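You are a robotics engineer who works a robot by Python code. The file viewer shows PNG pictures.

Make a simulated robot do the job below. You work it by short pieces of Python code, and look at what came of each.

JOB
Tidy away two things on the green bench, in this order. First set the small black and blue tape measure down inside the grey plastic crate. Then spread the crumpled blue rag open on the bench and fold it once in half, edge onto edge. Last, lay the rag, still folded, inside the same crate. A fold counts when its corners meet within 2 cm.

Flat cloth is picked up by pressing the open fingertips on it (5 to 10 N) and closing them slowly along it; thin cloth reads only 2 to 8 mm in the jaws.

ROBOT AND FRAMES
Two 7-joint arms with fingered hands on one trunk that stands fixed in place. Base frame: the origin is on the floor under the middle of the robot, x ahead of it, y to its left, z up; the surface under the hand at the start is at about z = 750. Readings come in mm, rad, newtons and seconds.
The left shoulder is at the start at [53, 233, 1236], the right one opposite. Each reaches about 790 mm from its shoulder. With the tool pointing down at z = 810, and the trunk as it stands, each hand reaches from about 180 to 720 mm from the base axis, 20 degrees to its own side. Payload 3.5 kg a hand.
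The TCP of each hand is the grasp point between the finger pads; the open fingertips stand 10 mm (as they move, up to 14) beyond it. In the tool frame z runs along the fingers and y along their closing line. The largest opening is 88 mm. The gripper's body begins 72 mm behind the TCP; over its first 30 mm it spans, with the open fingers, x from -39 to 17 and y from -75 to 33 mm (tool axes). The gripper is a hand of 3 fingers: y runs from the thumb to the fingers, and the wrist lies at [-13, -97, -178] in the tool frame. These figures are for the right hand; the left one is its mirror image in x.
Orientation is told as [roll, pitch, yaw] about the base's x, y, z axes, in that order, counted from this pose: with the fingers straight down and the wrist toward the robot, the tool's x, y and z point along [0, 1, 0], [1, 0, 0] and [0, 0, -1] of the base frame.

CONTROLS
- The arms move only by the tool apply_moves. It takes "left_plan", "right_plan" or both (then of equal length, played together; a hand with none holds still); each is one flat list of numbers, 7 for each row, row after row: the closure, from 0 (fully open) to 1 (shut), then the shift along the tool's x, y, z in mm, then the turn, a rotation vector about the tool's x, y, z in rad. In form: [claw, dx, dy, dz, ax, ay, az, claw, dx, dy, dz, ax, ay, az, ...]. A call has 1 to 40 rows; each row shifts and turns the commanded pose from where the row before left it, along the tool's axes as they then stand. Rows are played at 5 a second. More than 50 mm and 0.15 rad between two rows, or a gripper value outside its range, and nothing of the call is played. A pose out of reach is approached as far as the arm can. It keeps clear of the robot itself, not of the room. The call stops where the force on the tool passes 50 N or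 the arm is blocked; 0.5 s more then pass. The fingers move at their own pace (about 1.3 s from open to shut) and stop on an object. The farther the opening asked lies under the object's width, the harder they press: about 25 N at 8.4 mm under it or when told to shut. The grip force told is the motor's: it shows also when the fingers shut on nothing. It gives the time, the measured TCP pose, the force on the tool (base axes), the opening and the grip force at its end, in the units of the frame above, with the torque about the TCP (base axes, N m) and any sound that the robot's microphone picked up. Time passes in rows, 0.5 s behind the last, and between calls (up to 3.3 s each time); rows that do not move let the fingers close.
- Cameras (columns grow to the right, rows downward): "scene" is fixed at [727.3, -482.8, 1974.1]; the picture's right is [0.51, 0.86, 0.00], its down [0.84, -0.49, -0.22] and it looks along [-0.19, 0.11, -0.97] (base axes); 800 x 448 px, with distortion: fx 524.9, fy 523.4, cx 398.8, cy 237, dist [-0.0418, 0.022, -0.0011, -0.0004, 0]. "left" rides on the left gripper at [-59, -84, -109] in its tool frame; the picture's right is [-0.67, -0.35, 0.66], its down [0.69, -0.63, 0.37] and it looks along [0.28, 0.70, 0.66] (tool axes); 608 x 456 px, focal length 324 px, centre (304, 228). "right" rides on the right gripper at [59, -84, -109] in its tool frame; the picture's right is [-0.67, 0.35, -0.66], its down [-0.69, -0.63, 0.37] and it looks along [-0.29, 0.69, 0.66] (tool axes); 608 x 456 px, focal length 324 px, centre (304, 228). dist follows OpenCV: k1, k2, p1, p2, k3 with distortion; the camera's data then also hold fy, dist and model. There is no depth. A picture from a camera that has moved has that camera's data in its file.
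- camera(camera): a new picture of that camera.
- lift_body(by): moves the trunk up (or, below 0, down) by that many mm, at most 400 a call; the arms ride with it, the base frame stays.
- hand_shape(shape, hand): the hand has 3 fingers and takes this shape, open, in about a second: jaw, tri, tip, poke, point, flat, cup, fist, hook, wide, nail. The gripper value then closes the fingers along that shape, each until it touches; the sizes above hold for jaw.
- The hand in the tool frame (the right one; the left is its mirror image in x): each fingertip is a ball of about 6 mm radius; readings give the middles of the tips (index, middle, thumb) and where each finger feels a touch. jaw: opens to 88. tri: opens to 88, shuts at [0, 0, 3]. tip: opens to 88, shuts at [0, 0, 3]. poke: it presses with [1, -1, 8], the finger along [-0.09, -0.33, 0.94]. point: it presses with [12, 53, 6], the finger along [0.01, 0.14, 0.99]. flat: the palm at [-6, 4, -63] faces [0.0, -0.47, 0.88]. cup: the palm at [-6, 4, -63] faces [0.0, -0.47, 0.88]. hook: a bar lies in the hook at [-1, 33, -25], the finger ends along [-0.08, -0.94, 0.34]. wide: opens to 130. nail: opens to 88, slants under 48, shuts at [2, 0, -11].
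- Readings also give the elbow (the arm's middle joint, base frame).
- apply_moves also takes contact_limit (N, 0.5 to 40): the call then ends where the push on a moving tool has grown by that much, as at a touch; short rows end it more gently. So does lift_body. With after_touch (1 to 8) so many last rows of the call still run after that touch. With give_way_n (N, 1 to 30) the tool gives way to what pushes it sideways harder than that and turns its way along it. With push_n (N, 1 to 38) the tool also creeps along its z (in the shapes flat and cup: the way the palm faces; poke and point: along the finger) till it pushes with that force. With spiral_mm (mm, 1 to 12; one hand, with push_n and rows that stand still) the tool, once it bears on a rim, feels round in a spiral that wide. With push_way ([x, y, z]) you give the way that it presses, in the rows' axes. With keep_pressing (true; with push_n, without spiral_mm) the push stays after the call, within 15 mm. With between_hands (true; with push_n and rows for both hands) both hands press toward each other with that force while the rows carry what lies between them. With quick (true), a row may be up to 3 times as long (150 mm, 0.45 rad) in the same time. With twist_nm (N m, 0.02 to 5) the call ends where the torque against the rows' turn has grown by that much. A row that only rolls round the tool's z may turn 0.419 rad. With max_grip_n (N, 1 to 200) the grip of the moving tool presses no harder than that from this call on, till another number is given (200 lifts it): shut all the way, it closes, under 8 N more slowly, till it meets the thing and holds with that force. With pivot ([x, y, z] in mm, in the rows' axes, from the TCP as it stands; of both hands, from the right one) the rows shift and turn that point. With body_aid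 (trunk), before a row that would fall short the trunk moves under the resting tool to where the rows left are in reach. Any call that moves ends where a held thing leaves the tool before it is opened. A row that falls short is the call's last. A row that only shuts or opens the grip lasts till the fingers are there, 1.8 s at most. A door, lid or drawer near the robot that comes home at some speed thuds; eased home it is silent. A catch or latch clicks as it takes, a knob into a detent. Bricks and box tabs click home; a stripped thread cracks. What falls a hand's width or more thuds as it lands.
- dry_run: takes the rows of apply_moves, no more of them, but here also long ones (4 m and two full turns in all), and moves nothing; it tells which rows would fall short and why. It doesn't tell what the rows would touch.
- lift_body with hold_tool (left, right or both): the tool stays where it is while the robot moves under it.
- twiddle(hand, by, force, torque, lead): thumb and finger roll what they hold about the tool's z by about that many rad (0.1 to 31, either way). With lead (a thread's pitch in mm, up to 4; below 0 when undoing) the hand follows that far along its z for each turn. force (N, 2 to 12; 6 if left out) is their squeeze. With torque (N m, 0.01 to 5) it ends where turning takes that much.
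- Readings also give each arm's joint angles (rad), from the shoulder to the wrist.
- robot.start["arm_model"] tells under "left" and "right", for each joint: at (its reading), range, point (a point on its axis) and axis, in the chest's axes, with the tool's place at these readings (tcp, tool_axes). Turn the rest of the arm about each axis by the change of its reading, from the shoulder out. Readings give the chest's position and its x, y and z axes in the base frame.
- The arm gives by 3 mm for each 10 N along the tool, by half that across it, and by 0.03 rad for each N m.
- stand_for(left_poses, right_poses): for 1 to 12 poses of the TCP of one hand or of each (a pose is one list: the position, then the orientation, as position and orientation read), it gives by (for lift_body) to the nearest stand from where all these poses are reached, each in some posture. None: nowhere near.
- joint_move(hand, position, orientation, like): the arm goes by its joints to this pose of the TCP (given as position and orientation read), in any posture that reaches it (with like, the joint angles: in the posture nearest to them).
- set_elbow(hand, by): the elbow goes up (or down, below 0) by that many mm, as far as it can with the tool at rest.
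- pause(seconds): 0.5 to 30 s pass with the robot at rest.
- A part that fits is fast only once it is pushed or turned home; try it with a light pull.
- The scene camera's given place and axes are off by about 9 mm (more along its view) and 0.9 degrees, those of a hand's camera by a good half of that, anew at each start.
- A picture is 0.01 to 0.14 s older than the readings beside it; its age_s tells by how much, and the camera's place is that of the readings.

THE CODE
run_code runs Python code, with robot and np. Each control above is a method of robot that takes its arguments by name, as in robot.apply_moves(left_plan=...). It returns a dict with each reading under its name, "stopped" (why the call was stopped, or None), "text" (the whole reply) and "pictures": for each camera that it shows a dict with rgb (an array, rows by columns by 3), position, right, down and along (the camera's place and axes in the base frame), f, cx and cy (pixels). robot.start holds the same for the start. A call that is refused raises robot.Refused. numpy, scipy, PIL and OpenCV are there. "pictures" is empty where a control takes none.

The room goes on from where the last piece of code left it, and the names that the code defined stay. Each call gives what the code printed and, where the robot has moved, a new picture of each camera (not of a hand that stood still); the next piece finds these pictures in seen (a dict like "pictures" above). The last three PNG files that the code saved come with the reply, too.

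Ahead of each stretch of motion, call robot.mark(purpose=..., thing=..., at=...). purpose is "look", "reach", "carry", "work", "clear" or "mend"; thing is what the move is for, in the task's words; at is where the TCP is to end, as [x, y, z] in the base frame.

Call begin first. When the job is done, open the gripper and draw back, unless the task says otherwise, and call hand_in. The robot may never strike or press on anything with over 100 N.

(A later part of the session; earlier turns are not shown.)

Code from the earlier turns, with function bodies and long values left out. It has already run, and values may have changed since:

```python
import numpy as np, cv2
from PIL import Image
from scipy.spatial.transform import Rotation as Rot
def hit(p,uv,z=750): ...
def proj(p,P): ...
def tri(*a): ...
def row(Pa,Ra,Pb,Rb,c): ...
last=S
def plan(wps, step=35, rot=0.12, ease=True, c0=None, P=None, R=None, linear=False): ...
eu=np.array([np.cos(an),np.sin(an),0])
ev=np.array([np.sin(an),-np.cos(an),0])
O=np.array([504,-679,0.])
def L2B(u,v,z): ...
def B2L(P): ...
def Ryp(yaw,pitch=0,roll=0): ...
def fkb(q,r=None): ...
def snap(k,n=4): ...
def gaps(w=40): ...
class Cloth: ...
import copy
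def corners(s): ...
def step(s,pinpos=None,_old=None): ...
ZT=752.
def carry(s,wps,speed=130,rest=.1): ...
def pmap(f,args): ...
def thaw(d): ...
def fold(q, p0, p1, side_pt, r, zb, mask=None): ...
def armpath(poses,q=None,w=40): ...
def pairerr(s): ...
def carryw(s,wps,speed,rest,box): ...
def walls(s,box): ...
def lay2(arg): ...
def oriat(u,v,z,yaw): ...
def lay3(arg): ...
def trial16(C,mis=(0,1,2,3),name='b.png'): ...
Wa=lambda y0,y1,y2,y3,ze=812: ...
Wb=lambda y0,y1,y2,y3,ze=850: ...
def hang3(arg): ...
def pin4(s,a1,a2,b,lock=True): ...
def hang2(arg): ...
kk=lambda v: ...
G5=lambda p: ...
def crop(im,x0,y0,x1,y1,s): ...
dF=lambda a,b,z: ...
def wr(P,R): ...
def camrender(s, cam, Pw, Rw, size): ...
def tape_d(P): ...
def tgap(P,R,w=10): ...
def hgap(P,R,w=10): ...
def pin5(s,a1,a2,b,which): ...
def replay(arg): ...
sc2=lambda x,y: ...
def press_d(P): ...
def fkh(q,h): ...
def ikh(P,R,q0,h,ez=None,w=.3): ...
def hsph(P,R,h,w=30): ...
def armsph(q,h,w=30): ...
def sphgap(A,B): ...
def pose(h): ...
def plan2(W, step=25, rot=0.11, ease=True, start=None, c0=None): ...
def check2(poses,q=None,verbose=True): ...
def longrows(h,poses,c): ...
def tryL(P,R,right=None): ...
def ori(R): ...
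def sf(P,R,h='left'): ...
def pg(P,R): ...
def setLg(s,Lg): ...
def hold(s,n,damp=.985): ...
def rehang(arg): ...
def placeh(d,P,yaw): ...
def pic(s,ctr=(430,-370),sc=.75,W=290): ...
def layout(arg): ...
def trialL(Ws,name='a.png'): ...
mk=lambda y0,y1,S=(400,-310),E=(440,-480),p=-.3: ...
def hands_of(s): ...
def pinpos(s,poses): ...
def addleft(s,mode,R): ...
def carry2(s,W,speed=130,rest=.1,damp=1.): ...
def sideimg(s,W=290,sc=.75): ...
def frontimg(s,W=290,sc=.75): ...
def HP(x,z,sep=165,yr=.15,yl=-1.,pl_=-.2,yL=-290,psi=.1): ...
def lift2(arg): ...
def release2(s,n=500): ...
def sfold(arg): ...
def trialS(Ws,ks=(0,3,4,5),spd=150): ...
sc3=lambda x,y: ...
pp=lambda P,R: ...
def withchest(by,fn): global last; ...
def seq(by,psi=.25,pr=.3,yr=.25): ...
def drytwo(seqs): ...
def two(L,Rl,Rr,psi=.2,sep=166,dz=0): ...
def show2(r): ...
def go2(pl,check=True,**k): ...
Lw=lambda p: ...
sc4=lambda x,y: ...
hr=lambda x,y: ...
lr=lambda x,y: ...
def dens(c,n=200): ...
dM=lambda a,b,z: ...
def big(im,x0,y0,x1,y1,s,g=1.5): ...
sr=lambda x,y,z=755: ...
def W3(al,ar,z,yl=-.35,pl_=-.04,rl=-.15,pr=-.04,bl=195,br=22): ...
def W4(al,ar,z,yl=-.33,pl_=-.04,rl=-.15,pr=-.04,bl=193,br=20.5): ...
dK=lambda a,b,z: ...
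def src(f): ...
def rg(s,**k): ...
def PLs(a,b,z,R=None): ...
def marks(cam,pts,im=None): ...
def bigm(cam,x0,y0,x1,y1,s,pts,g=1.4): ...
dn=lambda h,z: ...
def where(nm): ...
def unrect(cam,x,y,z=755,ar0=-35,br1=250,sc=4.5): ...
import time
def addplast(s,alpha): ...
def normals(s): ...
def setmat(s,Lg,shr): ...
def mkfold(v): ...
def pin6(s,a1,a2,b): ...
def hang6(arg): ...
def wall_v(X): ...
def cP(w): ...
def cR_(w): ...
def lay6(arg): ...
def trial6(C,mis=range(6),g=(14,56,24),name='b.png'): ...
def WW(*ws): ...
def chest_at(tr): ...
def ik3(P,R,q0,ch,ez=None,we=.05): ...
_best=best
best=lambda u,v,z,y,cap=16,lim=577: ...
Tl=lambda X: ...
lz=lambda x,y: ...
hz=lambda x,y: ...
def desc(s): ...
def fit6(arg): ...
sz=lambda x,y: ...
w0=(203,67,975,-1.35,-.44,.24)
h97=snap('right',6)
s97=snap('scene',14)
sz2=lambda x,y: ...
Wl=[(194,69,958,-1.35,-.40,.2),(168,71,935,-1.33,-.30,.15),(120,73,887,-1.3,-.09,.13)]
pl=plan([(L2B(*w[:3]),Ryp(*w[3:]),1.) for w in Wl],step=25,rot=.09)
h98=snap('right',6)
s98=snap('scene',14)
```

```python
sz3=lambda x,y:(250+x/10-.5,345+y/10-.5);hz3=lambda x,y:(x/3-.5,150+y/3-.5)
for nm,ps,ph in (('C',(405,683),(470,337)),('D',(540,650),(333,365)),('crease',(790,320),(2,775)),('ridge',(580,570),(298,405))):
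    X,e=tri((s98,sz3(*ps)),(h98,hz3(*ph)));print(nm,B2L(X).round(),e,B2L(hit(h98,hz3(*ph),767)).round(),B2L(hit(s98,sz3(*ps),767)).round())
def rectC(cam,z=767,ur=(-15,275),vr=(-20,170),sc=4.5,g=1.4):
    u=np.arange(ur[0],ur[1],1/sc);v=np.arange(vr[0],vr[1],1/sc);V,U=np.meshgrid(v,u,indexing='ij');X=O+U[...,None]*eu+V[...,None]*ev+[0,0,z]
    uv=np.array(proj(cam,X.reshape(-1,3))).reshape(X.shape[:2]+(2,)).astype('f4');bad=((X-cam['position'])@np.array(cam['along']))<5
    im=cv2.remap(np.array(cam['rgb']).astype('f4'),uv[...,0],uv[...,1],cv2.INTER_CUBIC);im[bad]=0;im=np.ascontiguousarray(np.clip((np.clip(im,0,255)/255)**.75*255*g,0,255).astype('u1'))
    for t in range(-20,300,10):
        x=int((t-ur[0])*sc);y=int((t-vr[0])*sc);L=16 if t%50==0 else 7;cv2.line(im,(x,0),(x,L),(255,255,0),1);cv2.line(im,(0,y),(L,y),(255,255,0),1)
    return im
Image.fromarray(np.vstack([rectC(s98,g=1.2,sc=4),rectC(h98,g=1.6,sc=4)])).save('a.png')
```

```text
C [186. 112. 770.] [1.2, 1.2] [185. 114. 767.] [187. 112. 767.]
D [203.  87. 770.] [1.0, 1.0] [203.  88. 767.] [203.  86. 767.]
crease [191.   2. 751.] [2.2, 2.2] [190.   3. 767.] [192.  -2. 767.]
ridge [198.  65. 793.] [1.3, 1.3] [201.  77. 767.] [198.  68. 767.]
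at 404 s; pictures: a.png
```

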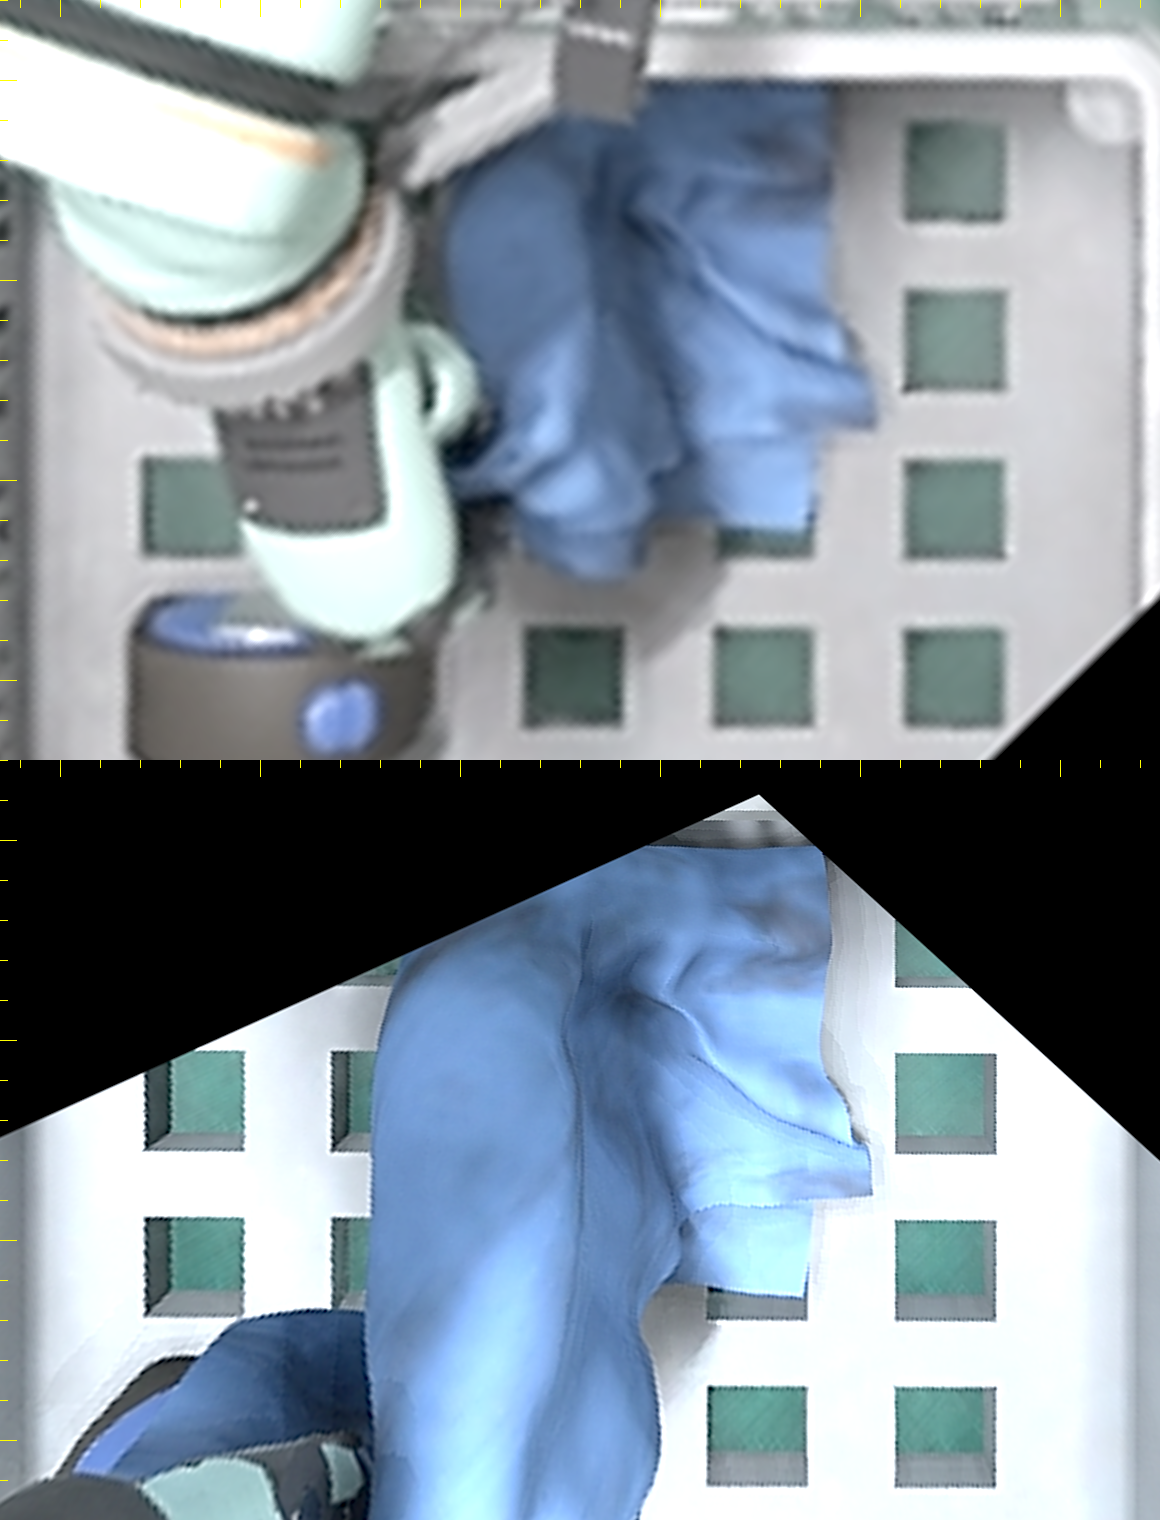

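```python
def wrinkle(s,gain):
    a=224-s.uv[:,0];b=s.uv[:,1]      # a from the top layer's free edge
    p0=np.array([24.,226]);p1=np.array([66.,168]);d=(p1-p0)/np.linalg.norm(p1-p0);t=(np.c_[a,b]-p0)@d;n=(np.c_[a,b]-p0)@[-d[1],d[0]]
    h=15*np.exp(-(n/13)**2)*np.clip((95-t)/45,0,1)
    h+=5*np.clip((60-a)/60,0,1)*np.clip((b-115)/25,0,1)*np.clip((205-b)/15,0,1)*np.cos(2*np.pi*(b-152)/40)
    h*=s.uv[:,0]>125
    sg=np.sign(normals(s)[s.uv[:,0]>170,2].mean());s.rk=s.rk+gain*sg*(s.Bp@h)
def far(s):
    c=corners(s);X=s.x.reshape(s.N,s.N,3)[:,-1];k=X[:,1].argmax();f=lambda p:[int(round(p[0])),int(round(-p[1]))]
    return dict(C=f(c['C']),D=f(c['D']),cr=f(X[k]),d=f(c['D']-c['C']))
def build(v):
    s=Cloth(N=v['N'],dt=.001,mu=.3,mc=v['mc']);setmat(s,v['Lg'],v['shr']);q=np.c_[s.uv,np.zeros(len(s.uv))];q,m=fold(q,(108,0),(100,224),(224,100),3.5,0)
    s.x=np.c_[-q[:,0],q[:,1],q[:,2]]
    for i in range(200): step(s);s.v*=.97
    addplast(s,max(v['al'],1e-3));wrinkle(s,v['wg'])
    for i in range(300): step(s);s.v*=.98
    c=corners(s);bench=(c['D']-c['C']).round().astype(int).tolist()
    pin6(s,12,v['a2'],22);P=s.P.copy();R=s.R;d=np.array([0,1.,0])
    carry(s,[(P+d*12+[0,0,50],R),(P+d*60+[0,0,140],R),(P+d*92+[0,0,205],R),(P+d*92+[0,0,260],R)],220,.0);hold(s,400,.985)
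    return s,bench,desc(s)
W1=[(204.5,66.7,972,-1.354,-.44,.24),(194,69,958,-1.35,-.40,.2),(168,71,935,-1.33,-.30,.15),(120,73.7,885,-1.3,-.09,.135)]
def tohang(s,w,mu):
    s.mu=mu;Q=Rot.from_euler('z',w[3]-.27).as_matrix();c=s.P-[0,0,ZT];P0=cP(w)
    s.x=(s.x-c)@Q.T+P0+[0,0,15]-[0,0,ZT];s.v=s.v*0;s.R=Q@s.R;s.P=P0+[0,0,15];s.__dict__.pop('fp',None);s.ft=s.ft*0
    carry(s,[(P0,cR_(w))],35,0);hold(s,300,.98)
BOX=(-4,264,-340,2)
def replay1(v):
    s,bench,hg=build(v);s0=copy.deepcopy(s);tohang(s,W1[0],v['mu']);h1=far(s);carryw(s,[(cP(w),cR_(w)) for w in W1[1:]],125,.3,BOX)
    return (s0,bench,hg,h1,far(s),s)
rng=np.random.default_rng(1)
VS=[dict(N=int(rng.choice([15,17])),Lg=round(rng.uniform(9.5,15),1),shr=float(rng.choice([.03,.08,.2])),al=round(rng.uniform(0,.5),2),mc=round(rng.uniform(.5,1),1),wg=round(rng.uniform(1,2),1),mu=round(rng.uniform(.2,.5),2),a2=int(rng.choice([56,68]))) for i in range(14)]
t=time.time();RO=pmap(replay1,VS);print(time.time()-t)
for v,x in zip(VS,RO):
    if x: print(list(v.values()),'bench',x[1],'hang',x[2]['C'],x[2]['D'],x[2]['cr'],'\n     pre',x[3],'\n     land',x[4])
```

```text
209.47410225868225
[15, 14.7, 0.08, 0.07, 1.0, 1.3, 0.33, 56] bench [16, -10, 0] hang [33, 57, 183] [28, 58, 178] [34, -42, 192] 
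     pre {'C': [230, 117], 'D': [225, 119], 'cr': [248, 20], 'd': [-5, 2]} 
     land {'C': [218, 103], 'D': [210, 94], 'cr': [264, 19], 'd': [-8, -9]}
[17, 11.8, 0.08, 0.01, 0.9, 1.5, 0.3, 68] bench [20, -10, 0] hang [35, 45, 167] [44, 49, 159] [37, -32, 174] 
     pre {'C': [208, 88], 'D': [220, 82], 'cr': [230, -7], 'd': [11, -7]} 
     land {'C': [205, 70], 'D': [237, 71], 'cr': [203, -2], 'd': [32, 1]}
[15, 11.2, 0.2, 0.23, 0.6, 1.4, 0.26, 68] bench [15, -9, 0] hang [34, 56, 180] [37, 57, 174] [51, -42, 187] 
     pre {'C': [209, 107], 'D': [212, 105], 'cr': [274, 28], 'd': [4, -2]} 
     land {'C': [223, 138], 'D': [223, 138], 'cr': [249, 30], 'd': [0, 0]}
[15, 13.6, 0.03, 0.24, 1.0, 2.0, 0.42, 56] bench [17, -11, 0] hang [2, 57, 190] [15, 45, 185] [27, -43, 198] 
     pre {'C': [199, 98], 'D': [218, 90], 'cr': [224, 12], 'd': [19, -9]} 
     land {'C': [200, 102], 'D': [219, 108], 'cr': [226, 11], 'd': [19, 6]}
[15, 11.0, 0.08, 0.08, 1.0, 1.5, 0.23, 56] bench [15, -9, 0] hang [15, 57, 185] [11, 43, 182] [44, -38, 192] 
     pre {'C': [200, 108], 'D': [204, 95], 'cr': [261, 26], 'd': [4, -13]} 
     land {'C': [217, 130], 'D': [226, 124], 'cr': [256, 25], 'd': [9, -7]}
[17, 13.8, 0.08, 0.46, 0.5, 1.5, 0.34, 68] bench [20, -11, 0] hang [20, 57, 165] [23, 61, 157] [34, -43, 172] 
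     pre {'C': [212, 88], 'D': [226, 79], 'cr': [220, -5], 'd': [14, -9]} 
     land {'C': [194, 90], 'D': [210, 92], 'cr': [187, -2], 'd': [16, 2]}
[15, 13.0, 0.03, 0.43, 0.8, 1.3, 0.45, 68] bench [17, -10, 0] hang [-2, 52, 190] [11, 45, 186] [30, -43, 198] 
     pre {'C': [197, 96], 'D': [216, 87], 'cr': [230, 16], 'd': [18, -9]} 
     land {'C': [222, 120], 'D': [229, 100], 'cr': [227, 14], 'd': [8, -21]}
[17, 12.3, 0.2, 0.07, 0.9, 1.7, 0.44, 68] bench [19, -11, 0] hang [36, 52, 163] [45, 60, 153] [46, -33, 169] 
     pre {'C': [213, 92], 'D': [225, 86], 'cr': [247, -8], 'd': [12, -5]} 
     land {'C': [178, 99], 'D': [187, 101], 'cr': [216, 0], 'd': [8, 2]}
[17, 13.9, 0.03, 0.1, 0.5, 1.9, 0.46, 68] bench [20, -12, 0] hang [-15, 46, 170] [-5, 39, 165] [52, -37, 174] 
     pre {'C': [218, 101], 'D': [227, 84], 'cr': [209, -1], 'd': [9, -18]} 
     land {'C': [187, 71], 'D': [207, 48], 'cr': [172, -2], 'd': [20, -23]}
[17, 12.1, 0.08, 0.0, 0.8, 1.7, 0.45, 56] bench [20, -11, 0] hang [7, 63, 174] [10, 51, 171] [37, -36, 187] 
     pre {'C': [194, 110], 'D': [206, 102], 'cr': [250, 22], 'd': [12, -8]} 
     land {'C': [196, 126], 'D': [209, 125], 'cr': [235, 21], 'd': [13, -1]}
[17, 10.7, 0.03, 0.32, 0.9, 2.0, 0.25, 56] bench [20, -11, 0] hang [-22, 36, 181] [-7, 34, 177] [33, -34, 194] 
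     pre {'C': [195, 91], 'D': [209, 88], 'cr': [219, 22], 'd': [14, -3]} 
     land {'C': [207, 109], 'D': [216, 109], 'cr': [221, 8], 'd': [9, -1]}
[15, 14.4, 0.2, 0.29, 0.5, 1.7, 0.48, 56] bench [15, -10, 0] hang [31, 57, 180] [33, 60, 171] [47, -46, 187] 
     pre {'C': [206, 111], 'D': [215, 107], 'cr': [273, 23], 'd': [9, -4]} 
     land {'C': [196, 119], 'D': [199, 120], 'cr': [250, 21], 'd': [3, 1]}
[17, 14.4, 0.2, 0.33, 0.6, 1.8, 0.26, 68] bench [19, -11, 0] hang [28, 56, 162] [32, 66, 151] [42, -41, 168] 
     pre {'C': [220, 89], 'D': [234, 81], 'cr': [226, -14], 'd': [14, -8]} 
     land {'C': [203, 117], 'D': [206, 117], 'cr': [220, 7], 'd': [3, 0]}
[17, 9.8, 0.2, 0.08, 0.7, 1.3, 0.41, 68] bench [19, -10, 0] hang [40, 45, 164] [47, 47, 157] [50, -26, 169] 
     pre {'C': [233, 81], 'D': [231, 76], 'cr': [235, -10], 'd': [-2, -5]} 
     land {'C': [171, 91], 'D': [195, 104], 'cr': [224, 7], 'd': [24, 13]}
at 404 s; pictures: none, as the robot has not moved
```

```python
EN=[(v,x[0]) for v,x in zip(VS,RO) if x]
def lay7(arg):
    i,W,spd=arg;v,d=EN[i];s=thaw(d);tohang(s,W[0],v['mu']);h1=far(s);dz=20-s.x[:,2].min()+(W[0][2]-973)   # shift so that first touch is at 953
    W2=[(w[0],w[1],w[2]+dz*min(1,(w[2]-800)/130))+tuple(w[3:]) for w in W];s.x=s.x+[0,0,dz];s.P=s.P+[0,0,dz]
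    carryw(s,[(cP(w),cR_(w)) for w in W2[1:]],spd,.3,BOX);f=far(s)
    return (f,h1,pairerr(s)[1])
def trial7(C,idx=None):
    idx=range(len(EN)) if idx is None else idx;n=len(idx);t=time.time();o=pmap(lay7,[(i,c[0],c[1]) for c in C for i in idx]);print(round(time.time()-t),'s')
    for k in range(len(C)):
        x=[y for y in o[n*k:n*k+n] if y];e=np.array([y[2] for y in x]);d=np.array([y[0]['d'] for y in x]);m=lambda j,key:np.mean([y[j][key] for y in x],0).round().astype(int).tolist()
        print(k,'err',e.tolist(),'mean',e.mean().round(1),'d',d.mean(0).round(1),d.std(0).round(1),'| pre C',m(1,'C'),'cr',m(1,'cr'),'| land C',m(0,'C'),'cr',m(0,'cr'))
    return o
E_=(120,76,885,-1.3,-.09,.135)
C=[([(204.5,74,972,-1.354,-.44,.24),(194,76,958,-1.35,-.40,.2),(168,77,935,-1.33,-.30,.15),E_],125),
   ([(208,74,962,-1.354,-.44,.27),(195,76,955,-1.35,-.40,.2),(150,77,935,-1.33,-.24,.15),(110,76,885,-1.3,-.07,.12)],125),
   ([(208,56,966,-1.9,-.2,.48),(195,58,956,-1.87,-.18,.44),(165,64,936,-1.75,-.15,.33),(118,74,885,-1.45,-.06,.16)],125),
   ([(208,56,962,-1.9,-.2,.48),(195,58,955,-1.87,-.18,.44),(150,64,935,-1.7,-.13,.3),(110,74,885,-1.45,-.05,.14)],125)]
for c in C: print([round(wr(L2B(*w[:3]),Ryp(*w[3:]))) for w in c[0]])
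o=trial7(C)
```

```text
[585, 586, 583, 577]
[582, 586, 581, 576]
[608, 603, 593, 581]
[607, 603, 587, 580]
255 s
0 err [6, 6, 3, 6, 9, 10, 8, 12, 33, 13, 6, 5, 24, 17] mean 11.3 d [ 8.9 -2.8] [5.8 7.9] | pre C [210, 106] cr [239, 16] | land C [203, 112] cr [228, 15]
1 err [3, 13, 3, 27, 9, 13, 4, 9, 8, 5, 5, 5, 5, 3] mean 8.0 d [ 6.7 -0.9] [6.5 2.8] | pre C [213, 105] cr [245, 15] | land C [193, 111] cr [214, 13]
2 err [6, 7, 33, 4, 43, 8, 32, 69, 20, 14, 26, 8, 4, 42] mean 22.6 d [18.  10.8] [17.4 10.8] | pre C [193, 102] cr [257, 40] | land C [173, 107] cr [239, 25]
3 err [3, 3, 22, 29, 13, 5, 27, 11, 9, 7, 81, 16, 3, 8] mean 16.9 d [9.2 9.6] [ 9.6 19.9] | pre C [193, 102] cr [257, 40] | land C [178, 112] cr [226, 22]
at 404 s; pictures: none, as the robot has not moved
```

```python
C=[([(215,74,960,-1.354,-.47,.3),(200,76,954,-1.35,-.43,.24),(160,77,941,-1.33,-.30,.17),(135,77,915,-1.3,-.18,.14),(112,76,880,-1.3,-.07,.12)],125),
   ([(215,74,960,-1.1,-.52,.15),(200,76,954,-1.1,-.48,.1),(160,77,941,-1.15,-.33,.08),(135,77,915,-1.2,-.2,.1),(112,76,880,-1.3,-.07,.12)],125),
   ([(215,74,960,-1.354,-.47,.3),(200,76,954,-1.35,-.46,.29),(160,77,939,-1.33,-.42,.28),(135,77,912,-1.3,-.25,.25),(112,76,880,-1.3,-.07,.18)],125),
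   ([(215,74,960,-1.354,-.47,.3),(200,76,954,-1.35,-.43,.24),(160,77,941,-1.33,-.30,.17),(135,77,915,-1.3,-.18,.14),(112,76,880,-1.3,-.07,.12)],200)]
for c in C: print([round(wr(L2B(*w[:3]),Ryp(*w[3:]))) for w in c[0]],[hgap(L2B(*w[:3]),Ryp(*w[3:]))[0] for w in c[0]])
o=trial7(C)
```

```text
[580, 581, 577, 577, 576] [54, 53, 51, 39, 26]
[573, 573, 572, 574, 576] [53, 51, 50, 38, 26]
[580, 572, 551, 556, 571] [54, 50, 40, 31, 25]
[580, 581, 577, 577, 576] [54, 53, 51, 39, 26]
311 s
0 err [3, 18, 5, 5, 13, 8, 4, 12, 10, 4, 10, 4, 10, 7] mean 8.1 d [ 4.4 -2.4] [5.1 5.3] | pre C [220, 102] cr [249, 14] | land C [196, 112] cr [221, 14]
1 err [3, 19, 2, 20, 21, 7, 4, 17, 12, 10, 8, 4, 6, 9] mean 10.1 d [ 5.1 -5.9] [4.4 7.4] | pre C [225, 98] cr [240, 9] | land C [196, 113] cr [220, 12]
2 err [3, 19, 4, 4, 18, 11, 3, 12, 14, 5, 5, 5, 17, 6] mean 9.0 d [ 2.9 -4.8] [5.2 7. ] | pre C [220, 102] cr [249, 14] | land C [199, 109] cr [222, 11]
3 err [3, 11, 4, 7, 10, 4, 11, 7, 9, 4, 7, 4, 5, 20] mean 7.6 d [ 4.5 -3.6] [4.7 3.7] | pre C [220, 102] cr [249, 14] | land C [200, 117] cr [221, 13]
at 404 s; pictures: none, as the robot has not moved
```

```python
Wu=[(136,75,916,-1.3,-.17,.14),(160,75,952,-1.32,-.30,.17),(184,75,971,-1.34,-.41,.23),(211,75,968,-1.354,-.47,.3)]
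pl=plan([(L2B(*w[:3]),Ryp(*w[3:]),1.) for w in Wu],step=15,rot=.06);print(len(pl)//7,gaps(10),[round(wr(*p)) for p in plan.poses])
robot.mark(purpose='mend',thing='blue rag',at=[float(x) for x in L2B(*Wu[-1][:3])])
r=go2(dict(right_plan=pl));print(B2L(pose('right')[0]))
h99=snap('right',5);h99=snap('right',6);s99=snap('scene',14)
Image.fromarray(big(s99['rgb'],270,368,350,448,13,1.4)).save('b.png')
Image.fromarray(big(h99['rgb'],0,236,330,456,4,1.8)).save('a.png')
```

```text
11 [26, 32, 38, 45, 52, 59, 65, 70, 69, 65, 62] [575, 576, 577, 577, 577, 578, 577, 577, 577, 579, 580]
t 406.2 stopped None
  left P [518.8, 108.4, 959.4] o [0.004, -0.082, -0.197] F [0.5, 0.7, -0.4] w 83.7 g 0.1 elbow [354.0, 424.6, 1083.2] q [2.27, 1.3, -1.17, 2.21, 2.0, -1.78, 1.82]
  right P [727.6, -695.6, 968.3] o [0.295, -0.471, -1.353] F [0.3, 0.5, 0.7] w 4.5 g 13.8 elbow [392.2, -426.7, 971.6] q [1.69, 1.11, -0.09, 0.56, 0.26, -1.29, 1.31]
[211.2  75.4 968.3]
at 407 s; pictures: scene, right, b.png, a.png
```

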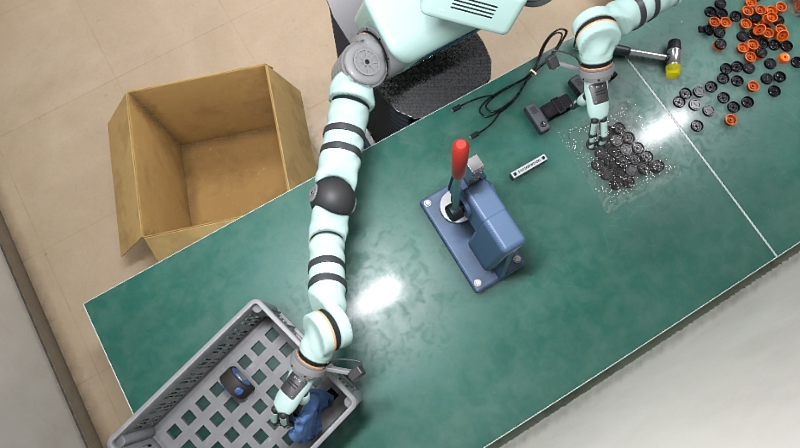

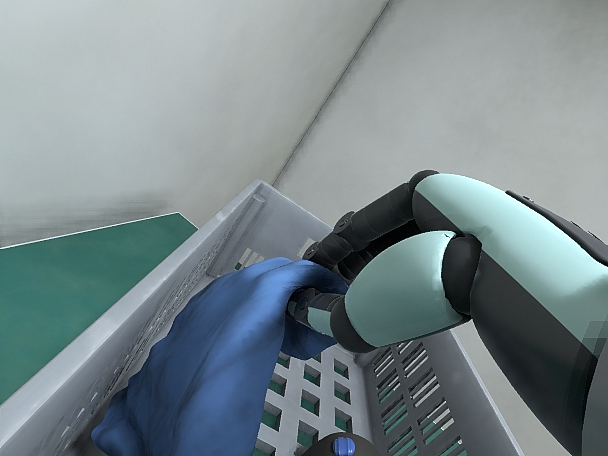

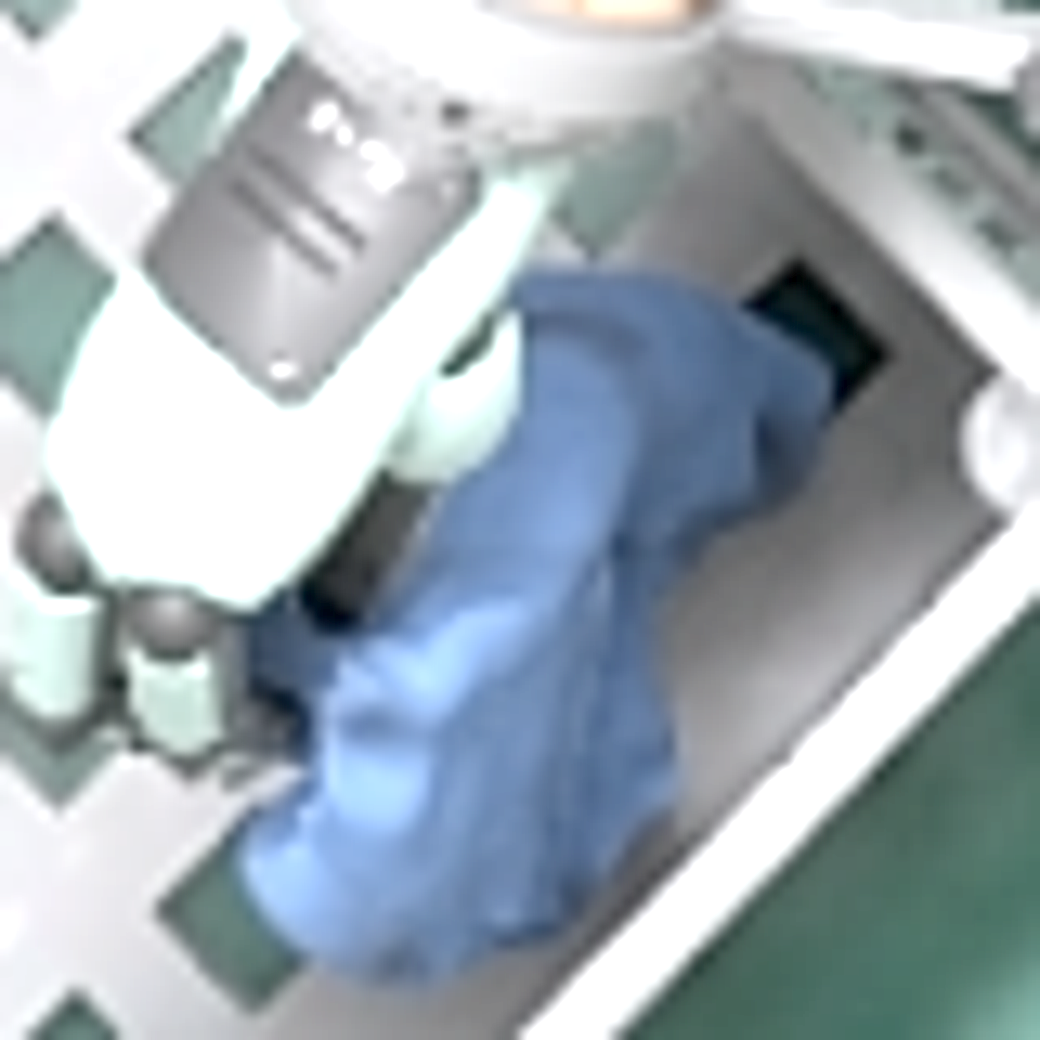

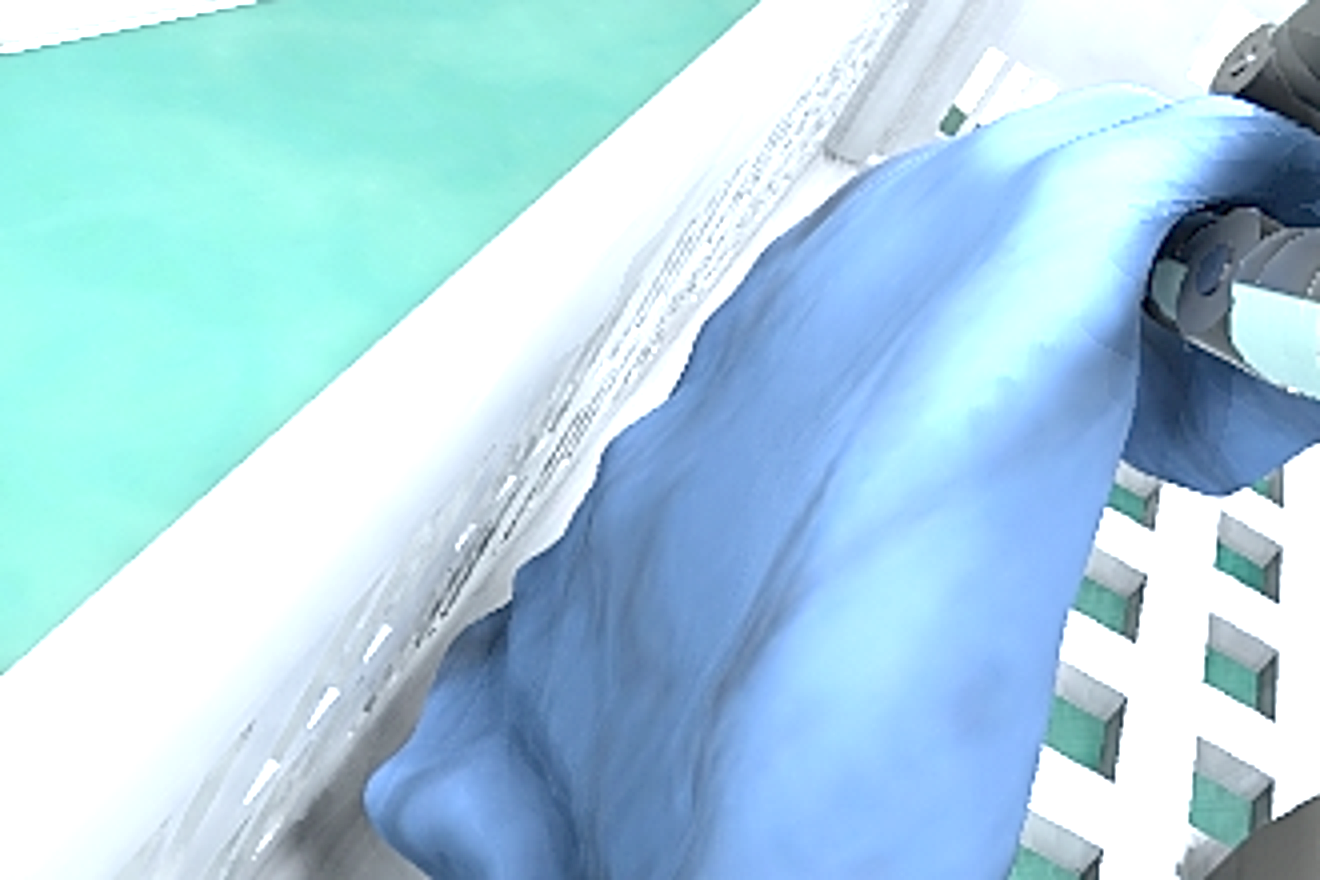

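```python
sz4=lambda x,y:(270+x/13-.5,368+y/13-.5);hz4=lambda x,y:(x/4-.5,236+y/4-.5)
for nm,ps,ph in (('ridge',(680,785),(366,797)),('D',(570,915),(430,680)),('D2',(570,915),(455,632)),('rip',(500,935),(515,572))):
    X,e=tri((s99,sz4(*ps)),(h99,hz4(*ph)));print(nm,B2L(X).round(),e)
for nm,ps,ph in (('ridge',(680,740),(346,765)),('D',(585,860),(412,635))):
    X,e=tri((s97,sz2(*ps)),(h97,hz4(*ph)));print('before',nm,B2L(X).round(),e)
print([B2L(hit(s99,sz4(835,385),z)).round().tolist() for z in (770,790)])
```

```text
ridge [261.  77. 813.] [0.2, 0.2]
D [264. 106. 798.] [1.6, 1.6]
D2 [264. 103. 817.] [1.5, 1.5]
rip [260. 111. 825.] [3.1, 3.1]
before ridge [251.  68. 815.] [0.5, 0.5]
before D [254.  93. 809.] [0.5, 0.5]
[[233.0, 21.0, 770.0], [233.0, 18.0, 790.0]]
at 407 s; pictures: none, as the robot has not moved
```

```python
def rowsW(Ws,c=1.):
    Pa,Ra=pose('right');o=[];ps=[]
    for k,w in enumerate(Ws):
        P,R=L2B(*w[:3]),Ryp(*w[3:6]);o+=row(Pa,Ra,P,R,w[6] if len(w)>6 else c);Pa,Ra=P,R;ps.append((P,R))
    plan.poses=ps;return [float(x) for x in o]
Wl=[(207,76,955,-1.35,-.45,.28),(187,77,946,-1.345,-.39,.22),(159,77,937,-1.33,-.29,.17),(136,77,914,-1.3,-.18,.14),(119,76,891,-1.3,-.1,.13),(113,76,882,-1.3,-.07,.12)]
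pl=rowsW(Wl);print(gaps(10),[round(wr(*p)) for p in plan.poses])
robot.mark(purpose='carry',thing='blue rag',at=[float(x) for x in L2B(72,75,840)])
r=go2(dict(right_plan=pl));print(B2L(pose('right')[0]))
h100=snap('right',3);h100=snap('right',6);s100=snap('scene',14)
Image.fromarray(np.vstack([rectC(s100,g=1.2,sc=4),rectC(h100,g=1.6,sc=4)])).save('b.png')
Image.fromarray(big(h100['rgb'],0,150,400,456,3,1.7)).save('a.png')
```

```text
[52, 49, 49, 38, 28, 27] [579, 578, 577, 577, 576, 577]
t 408.5 stopped None
  left P [518.8, 108.4, 959.4] o [0.004, -0.082, -0.197] F [0.8, -0.3, 0.6] w 83.7 g 0.1 elbow [354.0, 424.6, 1083.2] q [2.27, 1.3, -1.17, 2.21, 2.0, -1.78, 1.82]
  right P [632.4, -722.2, 883.2] o [0.117, -0.076, -1.296] F [0.3, -0.1, -0.3] w 4.5 g 14.5 elbow [359.2, -458.5, 943.6] q [1.48, 1.19, 0.22, 0.63, 0.58, -1.69, 1.16]
[112.3  75.7 883.2]
at 409 s; pictures: scene, right, b.png, a.png
```

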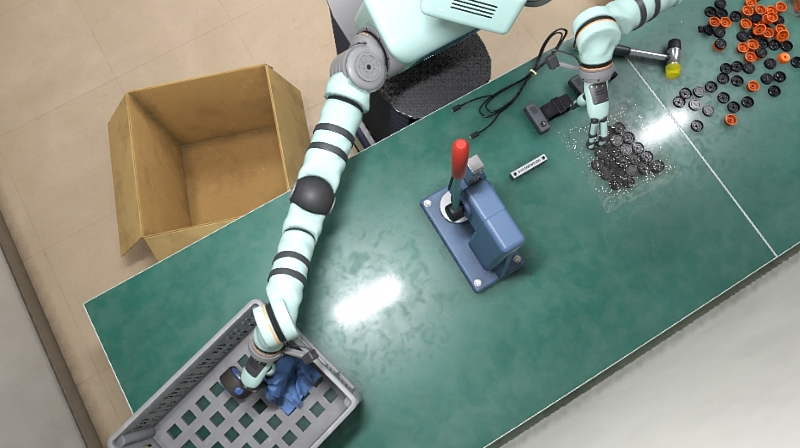

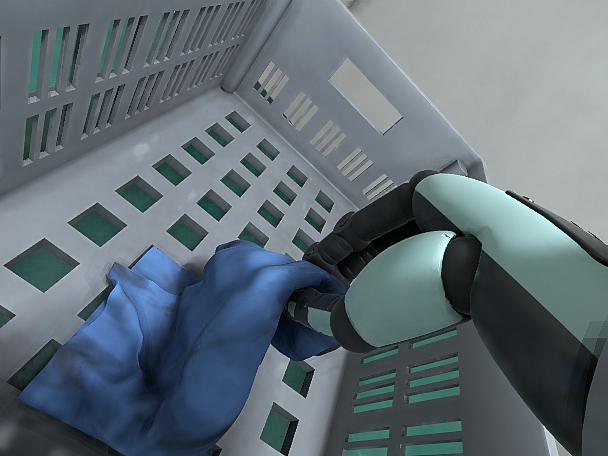

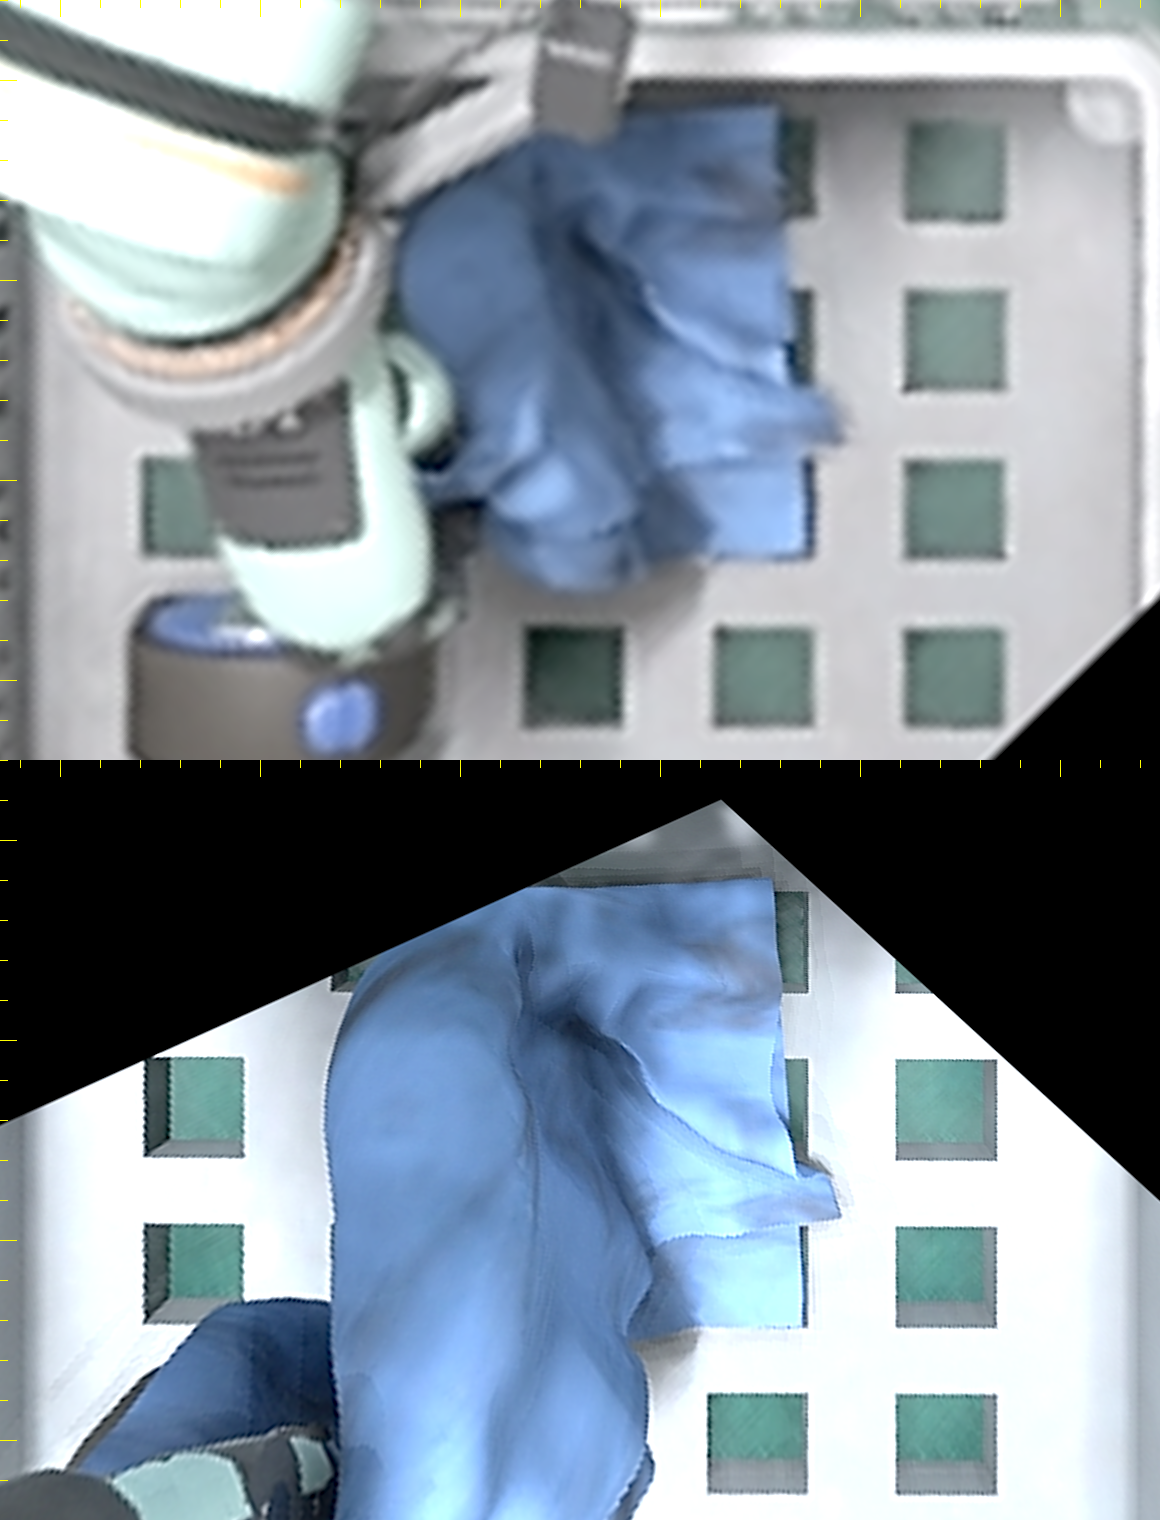

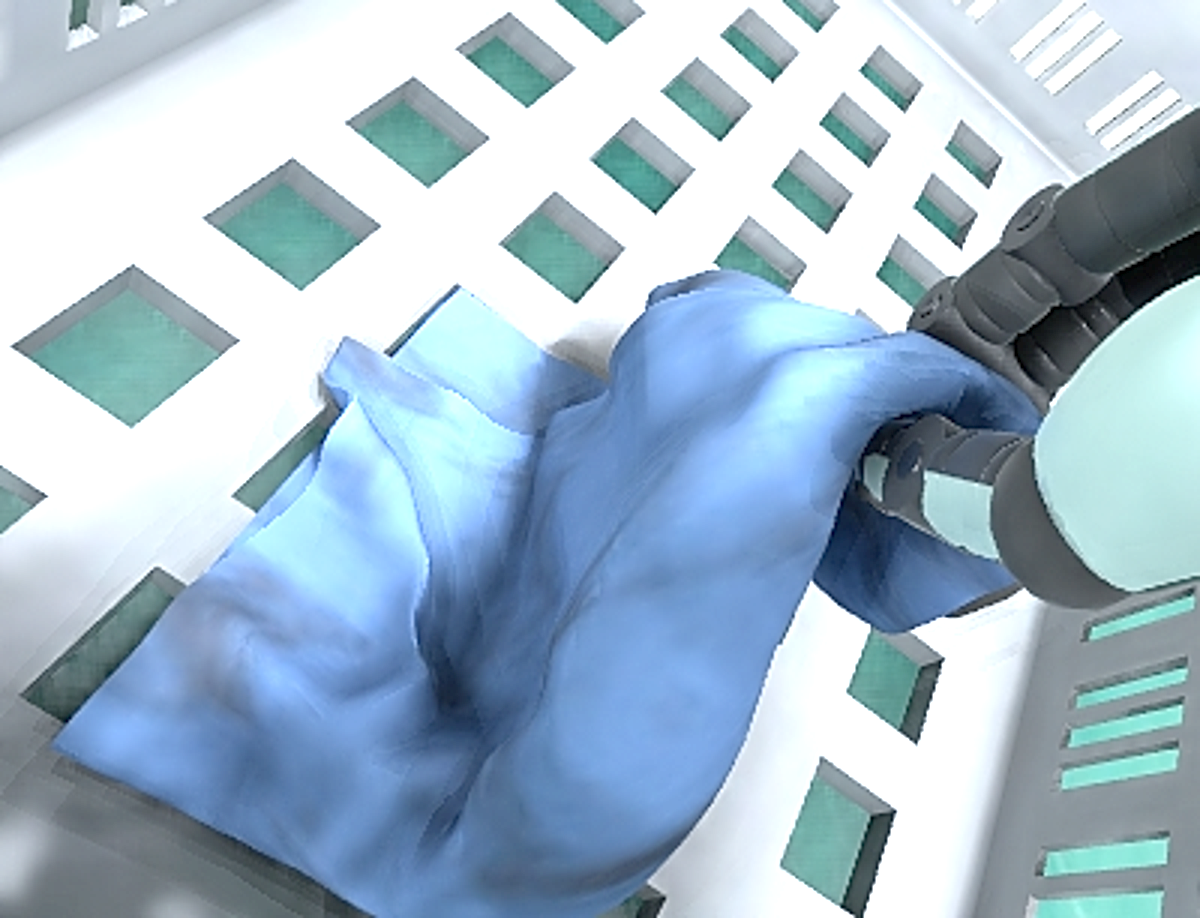

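```python
Wl=[(90,76,860,-1.3,.03,.14),(64,76,842,-1.3,.08,.06)]
pl=plan([(L2B(*w[:3]),Ryp(*w[3:]),1.) for w in Wl],step=14,rot=.05);print(len(pl)//7,gaps(10),[tgap(*p) for p in plan.poses],[round(wr(*p)) for p in plan.poses],[x[2] for x in armpath(plan.poses)[0]])
assert min(gaps(10))>=14
r=go2(dict(right_plan=pl));print(B2L(pose('right')[0]))
h101=snap('right',3);h101=snap('right',6);s101=snap('scene',14)
Image.fromarray(np.vstack([rectC(s101,g=1.2,sc=4),rectC(h101,g=1.6,sc=4)])).save('b.png')
Image.fromarray(big(h101['rgb'],0,100,400,456,3,1.7)).save('a.png')
```

```text
6 [26, 24, 22, 21, 21, 20] [45, 36, 31, 27, 25, 25] [576, 577, 577, 578, 578, 579] [71, 64, 57, 53, 48, 46]
t 410.4 stopped None
  left P [518.7, 108.1, 959.5] o [0.004, -0.082, -0.197] F [0.0, -0.1, -0.5] w 83.7 g 0.0 elbow [354.0, 424.6, 1083.2] q [2.27, 1.3, -1.17, 2.21, 2.0, -1.78, 1.82]
  right P [586.5, -734.4, 841.2] o [0.061, 0.089, -1.3] F [-0.1, 0.8, -0.1] w 3.8 g 14.0 elbow [342.1, -472.4, 936.0] q [1.39, 1.23, 0.33, 0.58, 0.68, -1.8, 1.11]
[ 64.8  75.3 841.2]
at 411 s; pictures: scene, right, b.png, a.png
```

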